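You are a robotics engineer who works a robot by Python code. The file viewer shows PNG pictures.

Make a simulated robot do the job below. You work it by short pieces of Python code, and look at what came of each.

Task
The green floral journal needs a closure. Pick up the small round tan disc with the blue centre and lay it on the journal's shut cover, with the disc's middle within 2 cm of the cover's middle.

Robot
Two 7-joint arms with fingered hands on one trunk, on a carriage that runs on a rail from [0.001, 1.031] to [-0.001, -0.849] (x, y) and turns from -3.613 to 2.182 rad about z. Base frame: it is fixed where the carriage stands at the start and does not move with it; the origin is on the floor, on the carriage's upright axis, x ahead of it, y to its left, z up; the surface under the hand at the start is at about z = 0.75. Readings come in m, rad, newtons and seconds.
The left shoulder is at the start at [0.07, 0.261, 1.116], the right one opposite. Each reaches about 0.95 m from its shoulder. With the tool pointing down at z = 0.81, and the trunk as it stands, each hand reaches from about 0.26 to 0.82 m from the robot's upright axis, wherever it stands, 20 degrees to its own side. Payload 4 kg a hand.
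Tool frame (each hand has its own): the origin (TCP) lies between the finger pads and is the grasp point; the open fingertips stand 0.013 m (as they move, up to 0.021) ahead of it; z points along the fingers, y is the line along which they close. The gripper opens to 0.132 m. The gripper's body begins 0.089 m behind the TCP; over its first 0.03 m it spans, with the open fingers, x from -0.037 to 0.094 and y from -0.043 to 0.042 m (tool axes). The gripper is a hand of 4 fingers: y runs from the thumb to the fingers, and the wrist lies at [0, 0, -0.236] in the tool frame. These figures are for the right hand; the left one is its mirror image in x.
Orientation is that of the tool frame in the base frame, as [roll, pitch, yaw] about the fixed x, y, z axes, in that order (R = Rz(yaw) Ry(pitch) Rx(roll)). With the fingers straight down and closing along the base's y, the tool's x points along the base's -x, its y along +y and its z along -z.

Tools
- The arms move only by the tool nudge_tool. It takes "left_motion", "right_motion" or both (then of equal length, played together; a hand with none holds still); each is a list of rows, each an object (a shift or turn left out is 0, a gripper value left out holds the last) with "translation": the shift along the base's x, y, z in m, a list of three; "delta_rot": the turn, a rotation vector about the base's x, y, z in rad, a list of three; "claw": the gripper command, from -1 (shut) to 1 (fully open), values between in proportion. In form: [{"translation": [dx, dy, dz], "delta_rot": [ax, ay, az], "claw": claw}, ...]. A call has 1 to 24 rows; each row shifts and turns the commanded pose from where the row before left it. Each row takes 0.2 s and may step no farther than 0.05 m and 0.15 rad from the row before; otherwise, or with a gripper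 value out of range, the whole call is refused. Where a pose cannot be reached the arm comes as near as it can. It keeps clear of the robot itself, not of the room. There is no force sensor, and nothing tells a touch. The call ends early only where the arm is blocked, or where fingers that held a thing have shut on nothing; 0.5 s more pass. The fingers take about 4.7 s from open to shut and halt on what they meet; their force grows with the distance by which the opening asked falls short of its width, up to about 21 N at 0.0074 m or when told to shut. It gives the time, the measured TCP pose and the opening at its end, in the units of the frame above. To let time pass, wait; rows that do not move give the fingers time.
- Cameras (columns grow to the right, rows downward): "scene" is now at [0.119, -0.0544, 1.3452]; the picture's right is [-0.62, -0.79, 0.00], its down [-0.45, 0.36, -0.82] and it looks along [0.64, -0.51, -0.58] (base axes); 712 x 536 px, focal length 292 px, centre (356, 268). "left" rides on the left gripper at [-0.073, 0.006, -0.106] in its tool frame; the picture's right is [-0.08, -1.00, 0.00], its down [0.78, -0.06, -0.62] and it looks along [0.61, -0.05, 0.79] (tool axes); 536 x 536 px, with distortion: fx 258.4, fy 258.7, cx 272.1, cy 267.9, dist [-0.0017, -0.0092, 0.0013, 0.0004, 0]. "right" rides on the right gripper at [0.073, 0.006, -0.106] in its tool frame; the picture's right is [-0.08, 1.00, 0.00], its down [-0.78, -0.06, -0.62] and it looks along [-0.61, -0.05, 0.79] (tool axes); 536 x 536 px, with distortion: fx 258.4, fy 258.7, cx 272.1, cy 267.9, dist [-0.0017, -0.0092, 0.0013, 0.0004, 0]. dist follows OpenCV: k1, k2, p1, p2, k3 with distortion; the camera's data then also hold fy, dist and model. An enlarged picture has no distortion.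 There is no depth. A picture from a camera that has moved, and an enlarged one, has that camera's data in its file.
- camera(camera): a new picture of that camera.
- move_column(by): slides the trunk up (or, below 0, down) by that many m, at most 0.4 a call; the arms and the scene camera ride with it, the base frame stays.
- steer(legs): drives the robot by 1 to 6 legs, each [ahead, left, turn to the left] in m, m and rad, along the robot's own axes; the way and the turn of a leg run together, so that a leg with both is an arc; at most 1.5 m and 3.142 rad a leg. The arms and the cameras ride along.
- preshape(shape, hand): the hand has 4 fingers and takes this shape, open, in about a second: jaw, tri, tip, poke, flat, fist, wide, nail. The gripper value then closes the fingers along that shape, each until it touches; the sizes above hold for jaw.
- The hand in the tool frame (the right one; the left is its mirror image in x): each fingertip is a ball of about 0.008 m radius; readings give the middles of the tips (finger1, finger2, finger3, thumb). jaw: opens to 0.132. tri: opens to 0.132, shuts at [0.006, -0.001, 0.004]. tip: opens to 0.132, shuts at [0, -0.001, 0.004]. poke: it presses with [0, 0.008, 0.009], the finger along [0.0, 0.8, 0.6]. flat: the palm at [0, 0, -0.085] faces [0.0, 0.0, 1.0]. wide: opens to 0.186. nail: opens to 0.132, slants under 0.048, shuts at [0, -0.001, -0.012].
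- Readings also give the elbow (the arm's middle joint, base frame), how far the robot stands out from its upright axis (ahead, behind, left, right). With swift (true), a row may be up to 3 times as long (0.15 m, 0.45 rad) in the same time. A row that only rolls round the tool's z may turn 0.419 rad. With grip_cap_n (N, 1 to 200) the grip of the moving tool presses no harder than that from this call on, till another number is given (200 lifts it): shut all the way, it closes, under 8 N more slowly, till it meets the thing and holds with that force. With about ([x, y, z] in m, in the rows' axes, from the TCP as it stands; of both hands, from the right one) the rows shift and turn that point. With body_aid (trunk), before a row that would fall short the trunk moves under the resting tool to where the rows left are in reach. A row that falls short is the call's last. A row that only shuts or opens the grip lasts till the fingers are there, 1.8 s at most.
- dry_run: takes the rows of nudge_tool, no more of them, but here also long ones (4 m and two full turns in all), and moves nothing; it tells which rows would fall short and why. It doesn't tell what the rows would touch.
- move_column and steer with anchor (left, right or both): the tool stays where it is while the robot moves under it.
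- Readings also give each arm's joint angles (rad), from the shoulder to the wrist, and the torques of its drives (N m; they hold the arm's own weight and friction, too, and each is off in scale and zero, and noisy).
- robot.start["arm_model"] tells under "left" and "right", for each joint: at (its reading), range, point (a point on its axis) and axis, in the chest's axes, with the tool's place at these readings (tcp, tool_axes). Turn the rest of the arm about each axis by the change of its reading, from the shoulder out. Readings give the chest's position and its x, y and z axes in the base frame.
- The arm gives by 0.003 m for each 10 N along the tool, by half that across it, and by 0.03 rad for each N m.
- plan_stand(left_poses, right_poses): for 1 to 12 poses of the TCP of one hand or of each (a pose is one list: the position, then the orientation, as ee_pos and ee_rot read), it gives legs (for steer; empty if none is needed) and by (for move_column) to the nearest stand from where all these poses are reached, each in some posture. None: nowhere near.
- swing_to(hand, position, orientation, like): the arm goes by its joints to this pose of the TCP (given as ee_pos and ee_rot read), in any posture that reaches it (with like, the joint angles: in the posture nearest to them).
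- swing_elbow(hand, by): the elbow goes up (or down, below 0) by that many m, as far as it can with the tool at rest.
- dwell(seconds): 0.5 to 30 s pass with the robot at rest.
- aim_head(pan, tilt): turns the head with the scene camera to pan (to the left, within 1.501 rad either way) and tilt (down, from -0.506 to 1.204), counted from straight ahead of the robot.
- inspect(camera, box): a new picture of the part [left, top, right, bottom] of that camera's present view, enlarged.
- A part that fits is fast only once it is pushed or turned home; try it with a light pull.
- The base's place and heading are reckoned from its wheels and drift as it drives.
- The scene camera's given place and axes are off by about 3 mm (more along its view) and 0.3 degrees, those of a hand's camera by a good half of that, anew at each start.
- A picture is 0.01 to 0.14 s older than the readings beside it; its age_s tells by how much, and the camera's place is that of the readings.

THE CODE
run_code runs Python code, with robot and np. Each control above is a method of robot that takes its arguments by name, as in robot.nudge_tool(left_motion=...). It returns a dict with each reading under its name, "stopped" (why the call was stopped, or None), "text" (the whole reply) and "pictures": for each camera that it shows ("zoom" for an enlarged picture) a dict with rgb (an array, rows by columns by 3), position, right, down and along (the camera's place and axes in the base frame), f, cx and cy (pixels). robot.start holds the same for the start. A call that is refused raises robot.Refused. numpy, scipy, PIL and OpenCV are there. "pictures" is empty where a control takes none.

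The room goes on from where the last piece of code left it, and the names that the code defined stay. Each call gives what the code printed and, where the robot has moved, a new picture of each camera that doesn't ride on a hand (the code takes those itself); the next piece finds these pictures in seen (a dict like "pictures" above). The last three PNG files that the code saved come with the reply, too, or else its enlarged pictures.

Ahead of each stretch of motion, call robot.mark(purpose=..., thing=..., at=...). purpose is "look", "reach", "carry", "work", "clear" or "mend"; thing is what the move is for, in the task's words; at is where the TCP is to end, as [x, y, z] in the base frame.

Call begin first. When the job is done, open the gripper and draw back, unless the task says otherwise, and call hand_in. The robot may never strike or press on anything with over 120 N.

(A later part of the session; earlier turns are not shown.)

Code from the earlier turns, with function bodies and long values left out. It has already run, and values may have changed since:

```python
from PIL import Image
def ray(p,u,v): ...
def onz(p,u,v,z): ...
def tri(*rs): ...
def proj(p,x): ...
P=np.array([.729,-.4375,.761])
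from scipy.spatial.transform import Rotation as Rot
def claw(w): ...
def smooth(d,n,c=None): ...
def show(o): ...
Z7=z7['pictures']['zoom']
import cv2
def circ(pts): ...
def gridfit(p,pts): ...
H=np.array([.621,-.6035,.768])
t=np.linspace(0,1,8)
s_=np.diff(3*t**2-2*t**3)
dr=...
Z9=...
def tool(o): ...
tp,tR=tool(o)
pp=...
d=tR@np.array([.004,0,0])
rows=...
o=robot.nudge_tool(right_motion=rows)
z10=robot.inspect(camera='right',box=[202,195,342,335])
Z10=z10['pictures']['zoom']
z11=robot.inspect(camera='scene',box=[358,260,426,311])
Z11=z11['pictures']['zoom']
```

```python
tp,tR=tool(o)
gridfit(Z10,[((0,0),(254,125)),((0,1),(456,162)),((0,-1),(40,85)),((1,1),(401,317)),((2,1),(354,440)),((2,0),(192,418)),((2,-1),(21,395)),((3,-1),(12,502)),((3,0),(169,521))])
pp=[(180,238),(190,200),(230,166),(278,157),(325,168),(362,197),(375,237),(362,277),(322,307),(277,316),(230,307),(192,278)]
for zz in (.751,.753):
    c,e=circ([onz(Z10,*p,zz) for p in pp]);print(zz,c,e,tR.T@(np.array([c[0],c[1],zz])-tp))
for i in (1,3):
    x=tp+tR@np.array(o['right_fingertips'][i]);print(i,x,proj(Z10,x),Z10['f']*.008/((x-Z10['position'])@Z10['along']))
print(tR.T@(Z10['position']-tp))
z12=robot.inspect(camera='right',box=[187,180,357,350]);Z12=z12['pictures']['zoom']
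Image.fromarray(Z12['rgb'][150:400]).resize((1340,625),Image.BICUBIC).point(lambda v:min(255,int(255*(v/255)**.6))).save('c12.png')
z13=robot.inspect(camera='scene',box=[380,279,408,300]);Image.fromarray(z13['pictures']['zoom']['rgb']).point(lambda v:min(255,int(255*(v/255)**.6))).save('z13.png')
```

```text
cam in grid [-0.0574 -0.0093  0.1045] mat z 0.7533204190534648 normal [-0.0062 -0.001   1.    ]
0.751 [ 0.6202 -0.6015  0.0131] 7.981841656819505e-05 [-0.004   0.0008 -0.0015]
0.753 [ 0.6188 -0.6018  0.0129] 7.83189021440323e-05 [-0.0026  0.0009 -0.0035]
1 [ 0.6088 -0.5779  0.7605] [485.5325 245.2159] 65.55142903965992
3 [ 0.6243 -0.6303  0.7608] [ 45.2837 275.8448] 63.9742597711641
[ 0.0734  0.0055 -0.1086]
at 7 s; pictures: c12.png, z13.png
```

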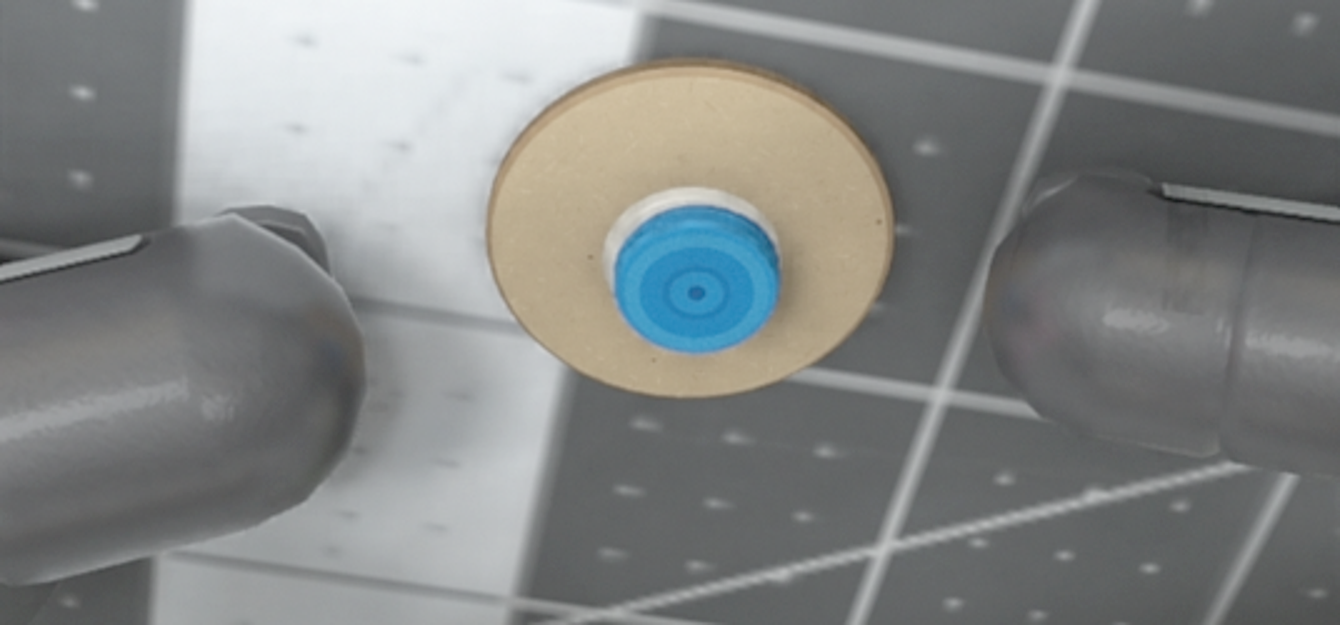

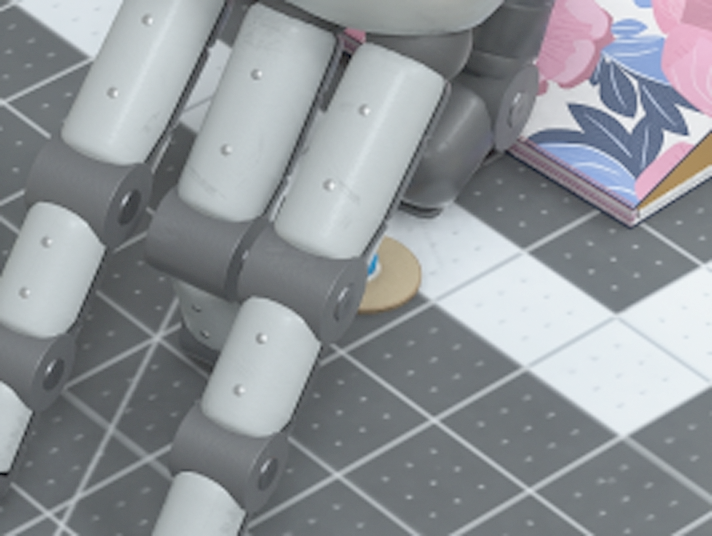

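```python
o=robot.nudge_tool(right_motion=[{'claw':-1}],grip_cap_n=5);show(o);print(o['text'][:300])
z14=robot.inspect(camera='right',box=[202,195,342,335]);Z14=z14['pictures']['zoom']
Image.fromarray(Z14['rgb']).save('z14.png')
z13=robot.inspect(camera='scene',box=[380,279,408,300]);Image.fromarray(z13['pictures']['zoom']['rgb']).point(lambda v:min(255,int(255*(v/255)**.6))).save('z13.png')
```

```text
None 9.2
right_ee_pos [0.6163, -0.603, 0.7496]
right_ee_rot [3.137, 0.005, -2.865]
right_opening 0.0178
right_fingertips [[0.0228, 0.0991, -0.0096], [-0.0003, 0.015, -0.0112], [-0.0231, 0.0993, -0.0089], [-0.0002, -0.0214, -0.0114]]
right_joint angles [1.019, 0.915, -0.773, 0.74, -2.033, 1.548, 0.99]
right_joint torques [16.16, 8.29, 4.86, 2.15, 0.2, -0.17, -0.01]
chest position [-0.0015, 0.0008, 1.1158]
time_s: 9.2
left_ee_pos: [0.5499, -0.0962, 1.1172]
left_ee_rot: [3.141, -0.001, 3.141]
left_opening: 0.1321
left_shape: jaw
left_fingertips: [[-0.0226, 0.0741, 0.0053], [0.0004, 0.0739, 0.0053], [0.0236, 0.0747, 0.0054], [0.0001, -0.0765, 0.0033]]
left_joint angles: [1.99, -0.11, -1.573, 0.84, -1.22
at 9 s; pictures: scene, z14.png, z13.png
```

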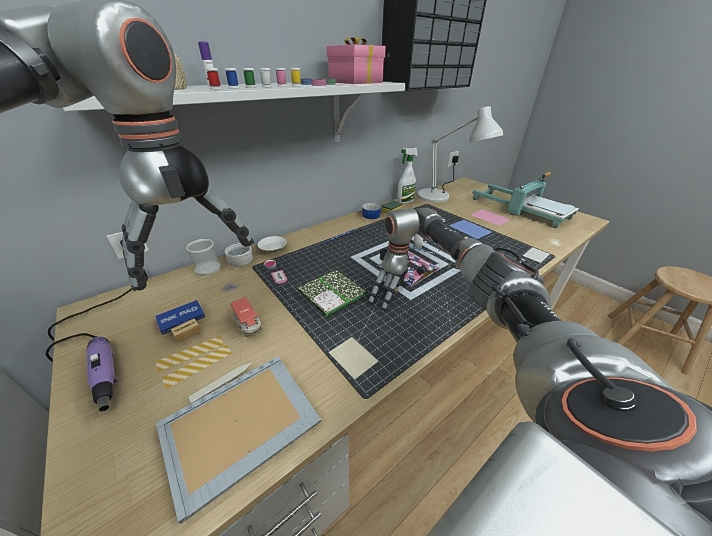

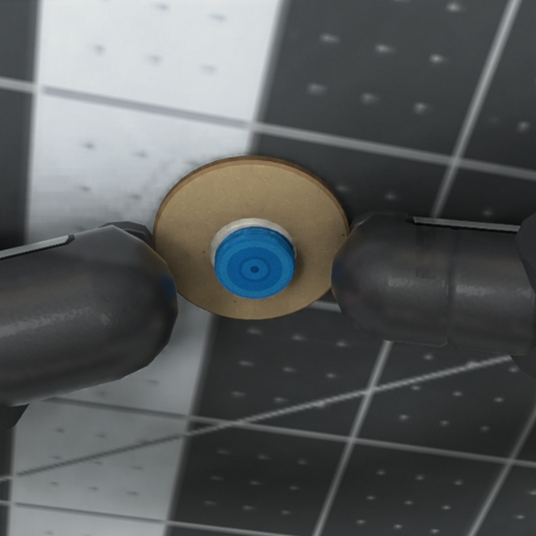

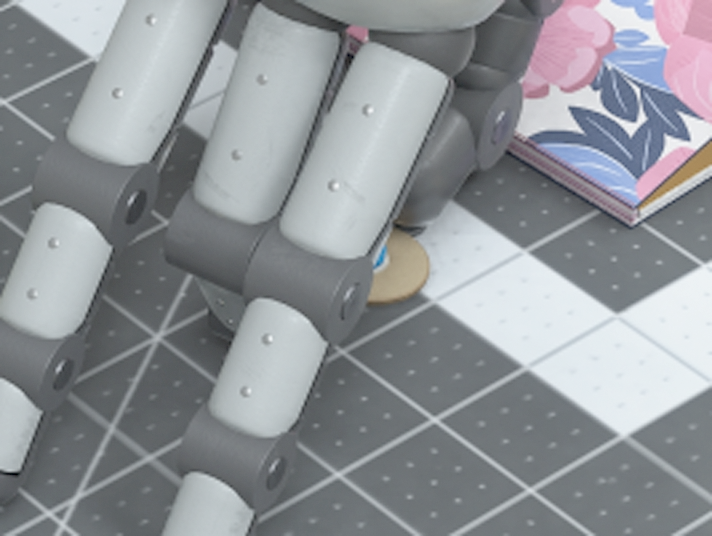

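```python
robot.mark(purpose='carry',thing='small round tan disc with the blue centre',at=[.727,-.435,.762])
o=robot.nudge_tool(right_motion=[{'translation':[0,0,z]} for z in (.006,.008,.008,.008,.008)]);show(o)
z15=robot.inspect(camera='right',box=[202,195,342,335]);Z15=z15['pictures']['zoom']
Image.fromarray(Z15['rgb']).save('z15.png')
z16=robot.inspect(camera='scene',box=[285,245,415,343]);Z16=z16['pictures']['zoom'];Image.fromarray(Z16['rgb']).save('z16.png')
```

```text
None 10.6
right_ee_pos [0.6161, -0.6043, 0.7843]
right_ee_rot [-3.14, 0.003, -2.864]
right_opening 0.0169
right_fingertips [[0.0235, 0.0922, -0.0021], [-0.0003, 0.0154, -0.01], [-0.0232, 0.0908, -0.0029], [-0.0002, -0.0214, -0.0114]]
right_joint angles [1.063, 0.941, -0.78, 0.792, -2.035, 1.613, 1.018]
right_joint torques [19.5, 8.1, 6.48, 3.28, 1.02, 0.05, -0.02]
chest position [-0.0009, -0.0004, 1.1169]
at 11 s; pictures: scene, z15.png, z16.png
```

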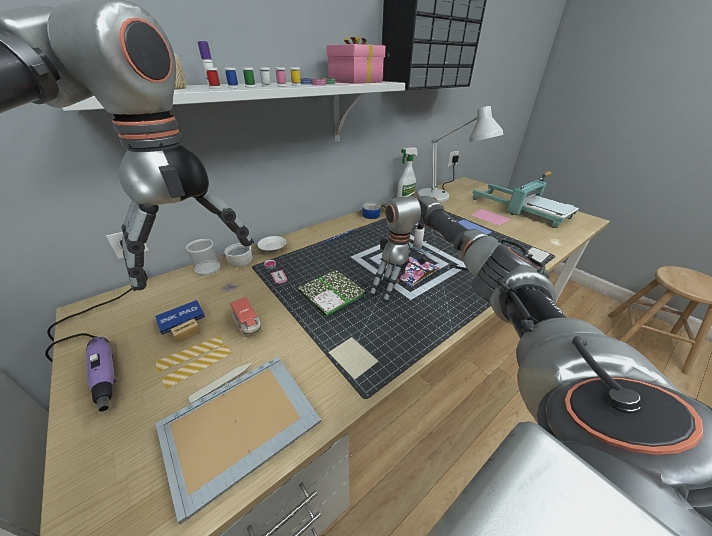

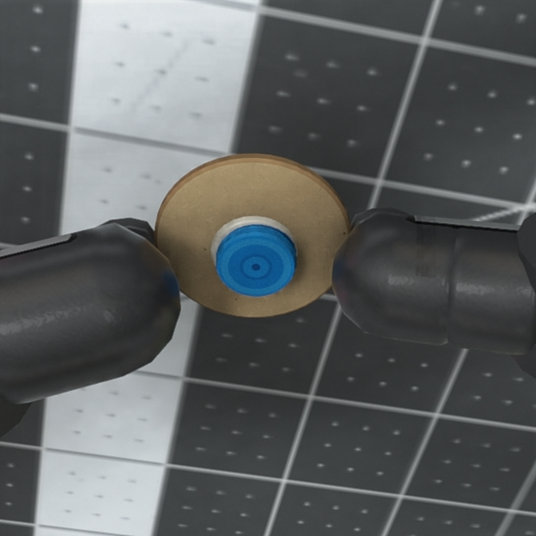

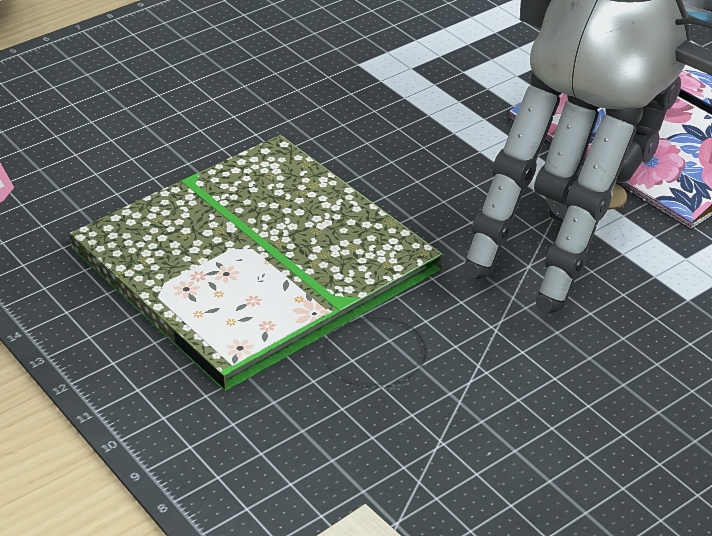

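```python
T=np.array([.727,-.4345,.783])
n=11
rows=smooth(T-np.array(o['right_ee_pos']),n)
t=np.linspace(0,1,n+1);s_=np.diff(3*t**2-2*t**3);arc=np.diff(.014*np.sin(np.pi*t))
for r_,k,a in zip(rows,s_,arc):
    r_['delta_rot']=[0,0,float(-.235*k)];r_['translation'][2]+=float(a)
dr=robot.dry_run(right_motion=rows+[{'translation':[0,0,-.024]}]);print(dr['text'])
if dr['text'].startswith('every'):
    o=robot.nudge_tool(right_motion=rows);show(o)
    r=robot.camera(camera='right');R=r['pictures']['right']
    Image.fromarray(R['rgb']).resize((1072,1072),Image.BICUBIC).save('r.png')
    z16=robot.inspect(camera='scene',box=[275,245,405,343]);Z16=z16['pictures']['zoom'];Image.fromarray(Z16['rgb']).save('z16.png')
```

```text
every row is in reach
right fingertips at the last pose, as now bent (base frame): [[0.701, -0.344, 0.762], [0.727, -0.42, 0.769], [0.747, -0.343, 0.762], [0.729, -0.456, 0.771]]
None 13.1
right_ee_pos [0.7282, -0.4375, 0.7824]
right_ee_rot [-3.139, 0.001, -3.097]
right_opening 0.0169
right_fingertips [[0.0235, 0.0922, -0.0021], [-0.0003, 0.0154, -0.01], [-0.0232, 0.0908, -0.0029], [-0.0002, -0.0214, -0.0114]]
right_joint angles [1.265, 0.524, -0.852, 0.476, -2.187, 1.576, 1.381]
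right_joint torques [24.79, 3.59, 4.58, 4.58, 0.99, -0.04, 0.08]
chest position [-0.0006, -0.0004, 1.1168]
at 13 s; pictures: scene, r.png, z16.png
```

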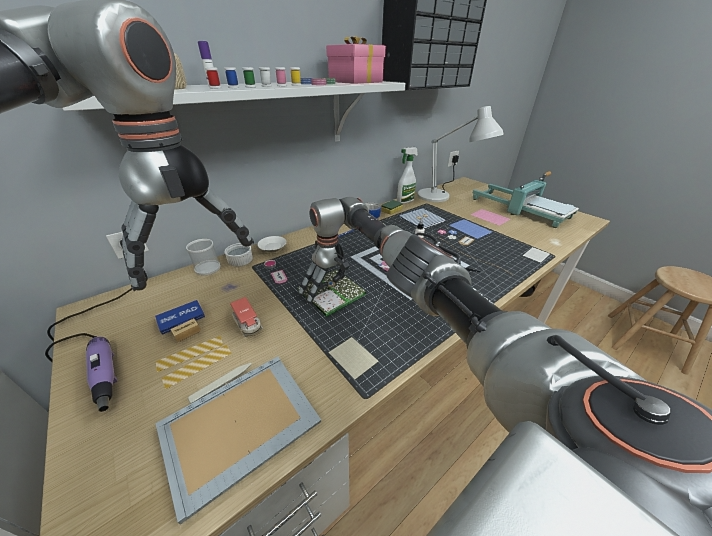

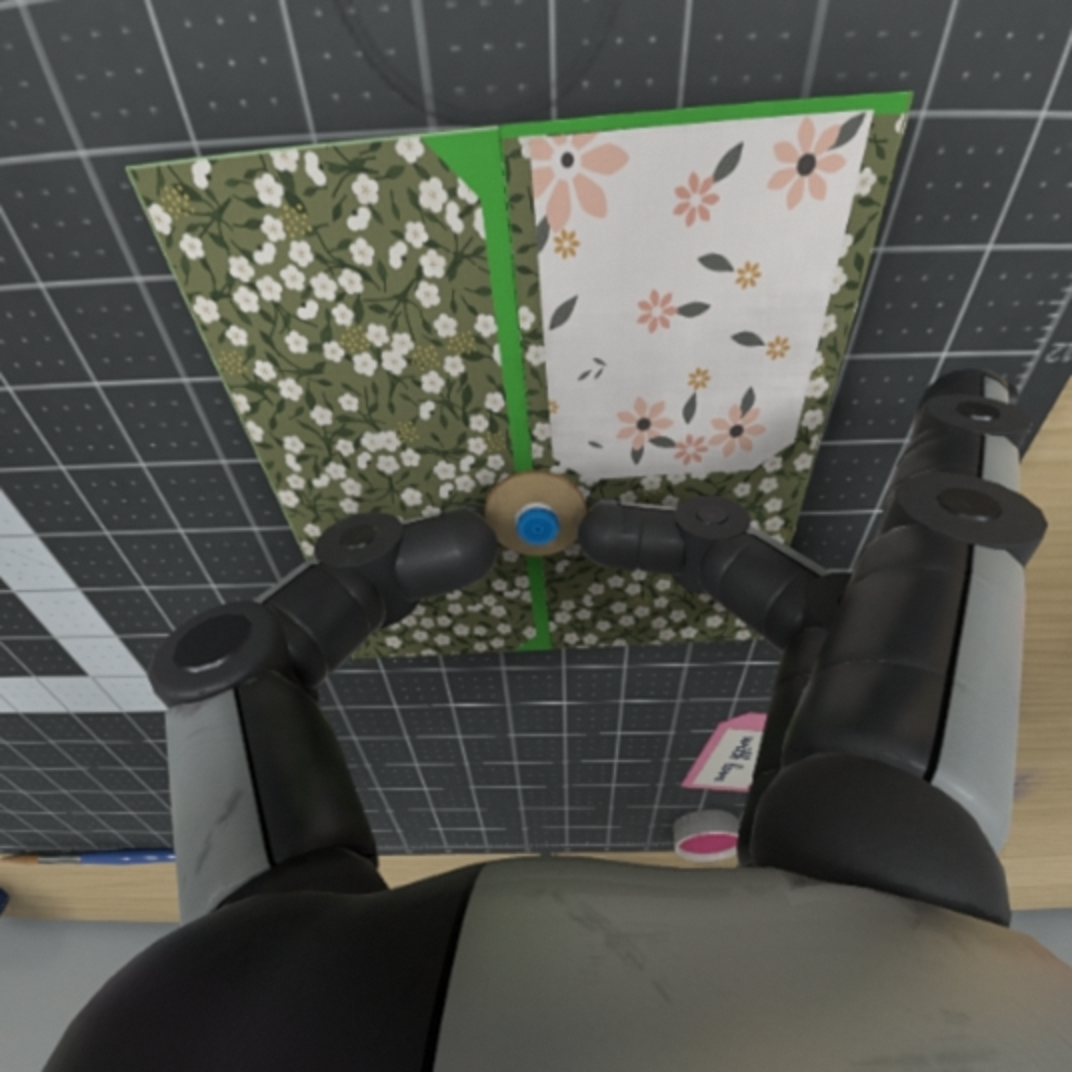

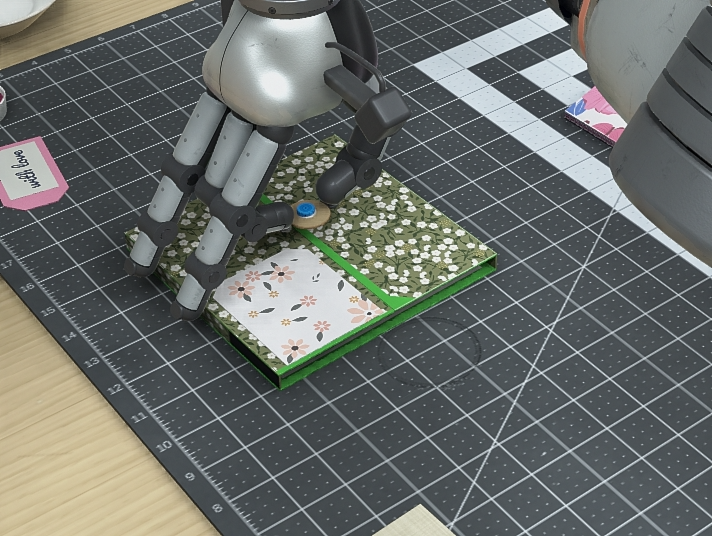

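```python
def und(p,u,v):
    K=np.array([[p['f'],0,p['cx']],[0,p['fy'],p['cy']],[0,0,1]])
    return cv2.undistortPoints(np.array([[[u,v]]],float),K,p['dist'],P=K).ravel()
tp,tR=tool(o)
for zz in (.762,.764,.766):
    a=onz(R,*und(R,126/2,167/2),zz);b=onz(R,*und(R,912/2,92/2),zz);m0=onz(R,*und(R,499/2,126/2),zz);m1=onz(R,*und(R,552/2,650/2),zz)
    print(zz,a,b,'w',np.linalg.norm(a-b),'len',np.linalg.norm(m1-m0),'mid',(m0+m1)/2)
print('disc',onz(R,536/2,513/2,tp[2]+.0046))
for i in (0,2):print(tp+tR@np.array(o['right_fingertips'][i]))
```

```text
0.762 [ 0.6566 -0.5205  0.762 ] [ 0.6502 -0.3635  0.762 ] w 0.15713655689902223 len 0.15811220980267104 mid [ 0.7324 -0.4397  0.762 ]
0.764 [ 0.6566 -0.5191  0.764 ] [ 0.6503 -0.3646  0.764 ] w 0.15470221829485453 len 0.15566275651370634 mid [ 0.7312 -0.4396  0.764 ]
0.766 [ 0.6566 -0.5178  0.766 ] [ 0.6504 -0.3656  0.766 ] w 0.15226787969068686 len 0.15321330322474164 mid [ 0.73   -0.4395  0.766 ]
disc [ 0.7292 -0.4386  0.787 ]
[ 0.7006 -0.3464  0.7842]
[ 0.7473 -0.3457  0.7851]
at 13 s; pictures: none, as the robot has not moved
```

```python
o=robot.nudge_tool(right_motion=[{'translation':[0,y,z]} for y,z in ((.0005,-.006),(.0005,-.007),(0,-.004),(0,-.0025),(0,-.001))]);show(o)
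r=robot.camera(camera='right');R=r['pictures']['right']
Image.fromarray(R['rgb']).resize((1072,1072),Image.BICUBIC).save('r.png')
z16=robot.inspect(camera='scene',box=[295,265,365,318]);Z16=z16['pictures']['zoom'];Image.fromarray(Z16['rgb']).save('z16.png')
```

```text
None 14.5
right_ee_pos [0.7265, -0.4337, 0.763]
right_ee_rot [-3.139, 0.002, -3.097]
right_opening 0.0172
right_fingertips [[0.0235, 0.0922, -0.0021], [0.0003, 0.0155, -0.0103], [-0.0232, 0.0908, -0.0029], [-0.0002, -0.0214, -0.0114]]
right_joint angles [1.244, 0.508, -0.853, 0.45, -2.189, 1.538, 1.372]
right_joint torques [23.53, 3.27, 3.83, 4.41, 1.08, 0.19, 0.08]
chest position [-0.001, -0.0005, 1.1169]
at 14 s; pictures: scene, r.png, z16.png
```

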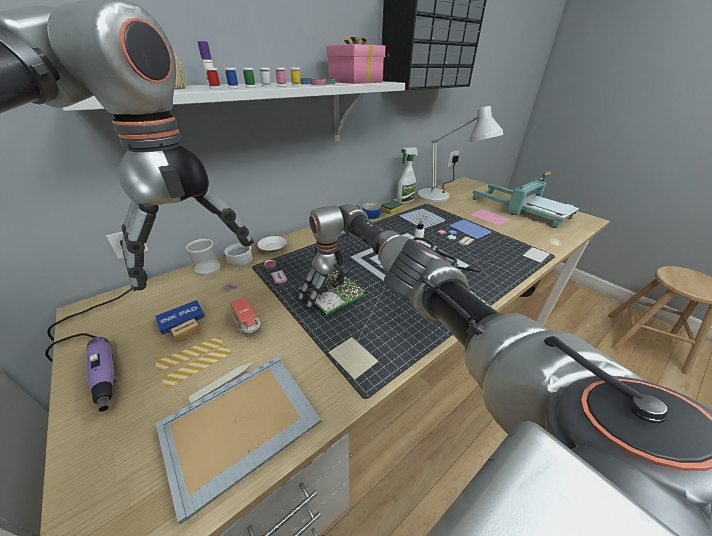

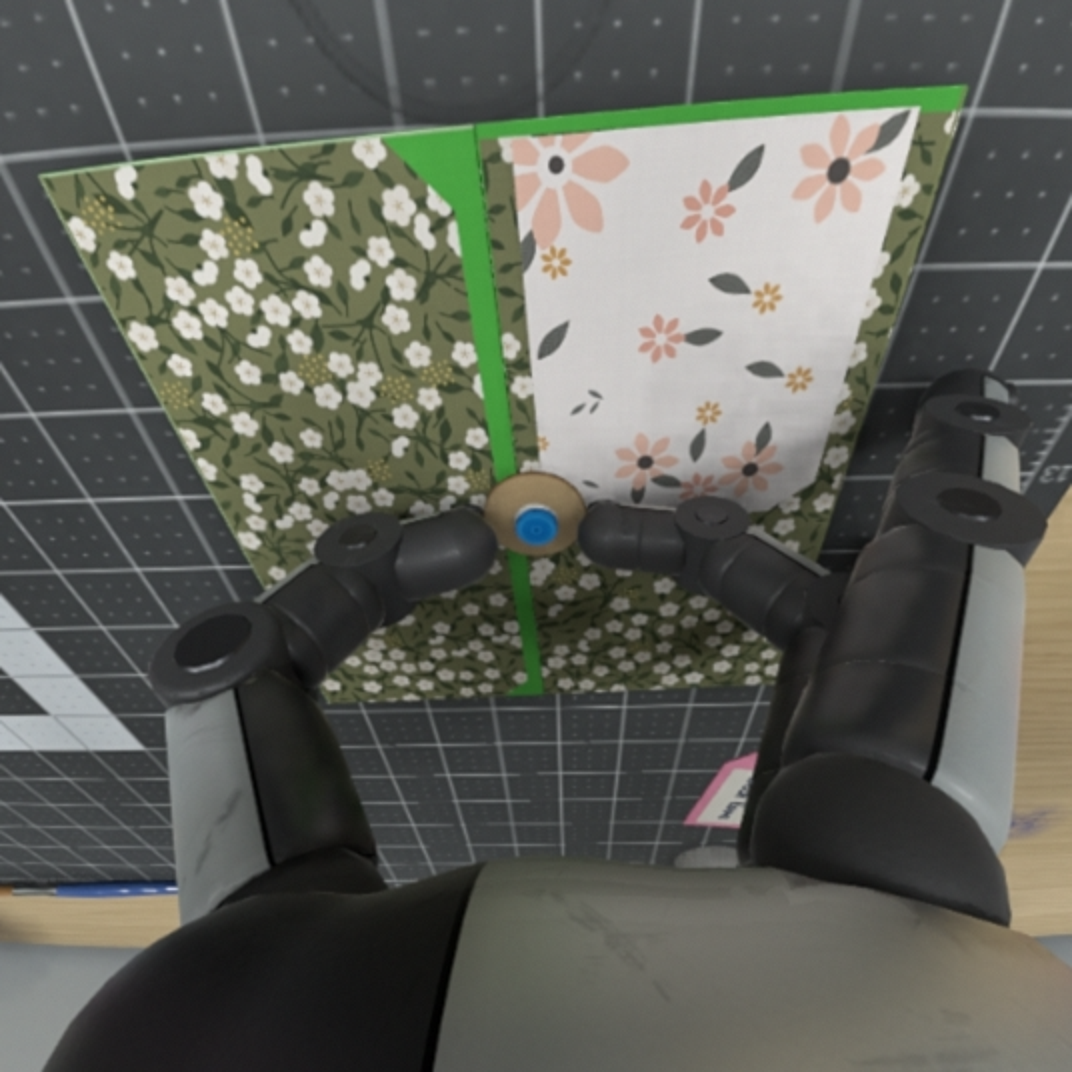

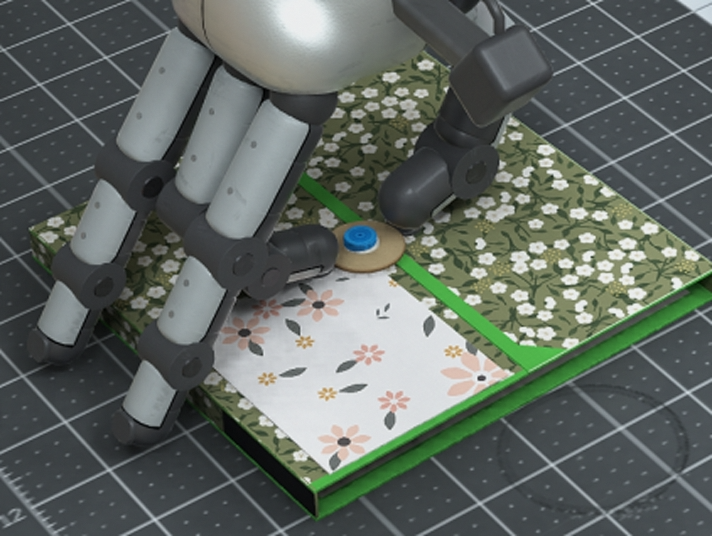

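```python
zb=R['position'][2]-.1045
a=onz(R,*und(R,39/2,175/2),zb);b=onz(R,*und(R,967/2,85/2),zb);w=np.linalg.norm(a-b)
gap=.1045*(.1524/w-1);print('gap',gap)
if gap<.002:
    robot.mark(purpose='clear',thing='small round tan disc with the blue centre',at=[.62,-.47,.90])
    o=robot.nudge_tool(right_motion=[{'claw':claw(.036)}]);show(o)
    z17=robot.inspect(camera='right',box=[202,195,342,335]);Image.fromarray(z17['pictures']['zoom']['rgb']).save('z17.png')
    z16=robot.inspect(camera='scene',box=[295,265,365,318]);Z16=z16['pictures']['zoom'];Image.fromarray(Z16['rgb']).save('z16.png')
```

```text
gap 0.0008247659994396118
None 16.6
right_ee_pos [0.7278, -0.434, 0.761]
right_ee_rot [-3.139, 0.001, -3.097]
right_opening 0.0351
right_fingertips [[0.0228, 0.0987, -0.008], [-0.0005, 0.0214, -0.013], [-0.023, 0.0986, -0.0078], [0.0, -0.0268, -0.0137]]
right_joint angles [1.244, 0.51, -0.853, 0.45, -2.187, 1.538, 1.372]
right_joint torques [24.96, 2.72, 4.24, 4.71, 0.97, -0.04, 0.06]
chest position [-0.0007, -0.0006, 1.1168]
at 17 s; pictures: scene, z17.png, z16.png
```

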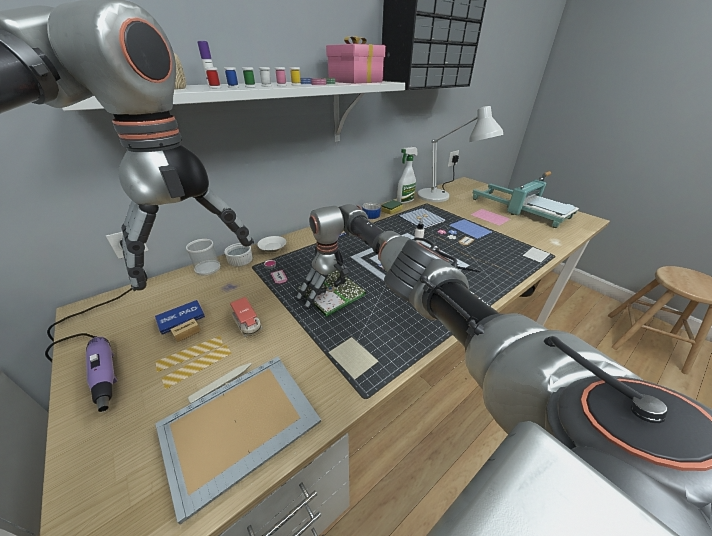

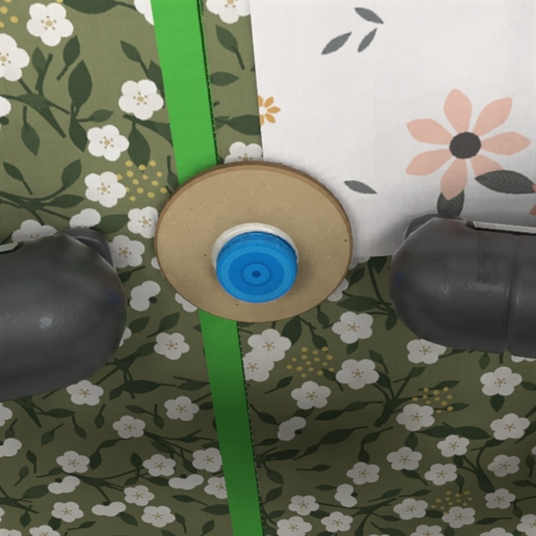

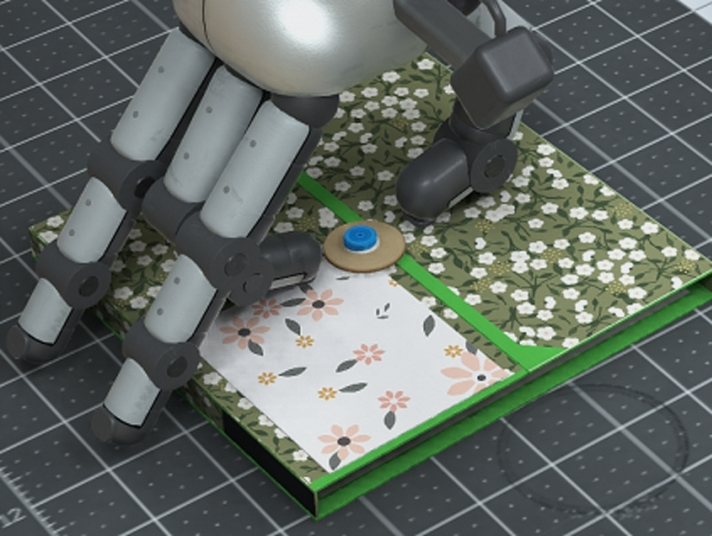

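```python
steps=[(0,0,.006),(0,0,.013),(-.002,0,.018),(-.008,-.003,.02),(-.014,-.005,.02),(-.018,-.006,.018),(-.02,-.007,.015),(-.018,-.006,.012),(-.014,-.005,.009),(-.009,-.003,.005),(-.004,-.001,.002)]
rows=[{'translation':list(s)} for s in steps]
for r_ in rows[3:]:r_['claw']=1
dr=robot.dry_run(right_motion=rows);print(dr['text'])
if dr['text'].startswith('every'):
    o=robot.nudge_tool(right_motion=rows);show(o)
r=robot.camera(camera='right');R=r['pictures']['right']
u,v=proj(R,[.73,-.438,.766])
z18=robot.inspect(camera='right',box=[int(u-105),int(v-105),int(u+105),int(v+105)]);Z18=z18['pictures']['zoom'];Image.fromarray(Z18['rgb']).save('z18.png')
z19=robot.inspect(camera='scene',box=[285,245,415,343]);Z19=z19['pictures']['zoom'];Image.fromarray(Z19['rgb']).save('z19.png')
```

```text
every row is in reach
right fingertips at the last pose, as now bent (base frame): [[0.593, -0.373, 0.908], [0.62, -0.448, 0.913], [0.639, -0.371, 0.908], [0.622, -0.497, 0.913]]
None 19.3
right_ee_pos [0.6207, -0.4704, 0.9009]
right_ee_rot [-3.138, 0.002, -3.097]
right_opening 0.1319
right_fingertips [[0.0234, 0.1029, -0.0131], [-0.0007, 0.0742, 0.0053], [-0.0233, 0.1029, -0.0121], [0.0006, -0.0757, 0.0039]]
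right_joint angles [1.22, 0.918, -0.866, 1.169, -1.946, 1.862, 1.644]
right_joint torques [20.54, 4.48, 8.17, 2.54, 1.02, 0.04, -0.02]
chest position [-0.0001, -0.0, 1.1156]
at 19 s; pictures: scene, z18.png, z19.png
```

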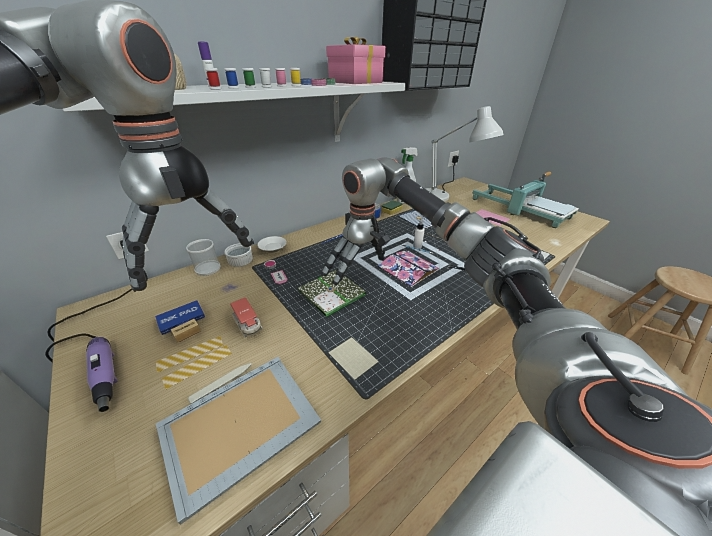

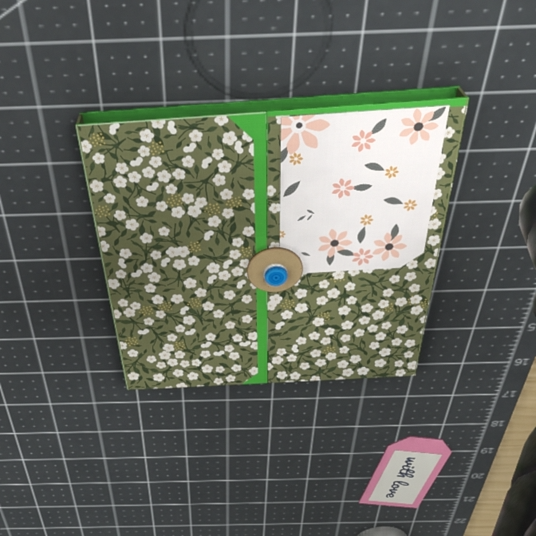

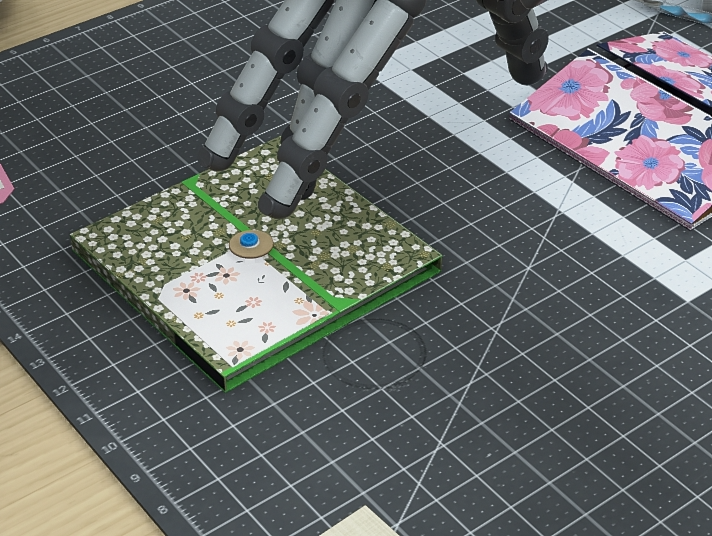

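```python
for Z,cn,dc in ((Z18,[(77,124),(468,97),(415,375),(127,389)],(275.5,270)),(Z19,[(441,256),(280,136),(70,235),(224,376)],(251,243))):
    c=np.mean([onz(Z,*p,.766) for p in cn],0);d=onz(Z,*dc,.7672);print(c,d,np.linalg.norm((c-d)[:2]))
```

```text
[ 0.728 -0.438  0.766] [ 0.7286 -0.4354  0.7672] 0.002733059910856387
[ 0.7161 -0.4282  0.766 ] [ 0.7175 -0.4269  0.7672] 0.0018686359715986945
at 19 s; pictures: none, as the robot has not moved
```

Request:
hand_in()

```text
Handed in.
```

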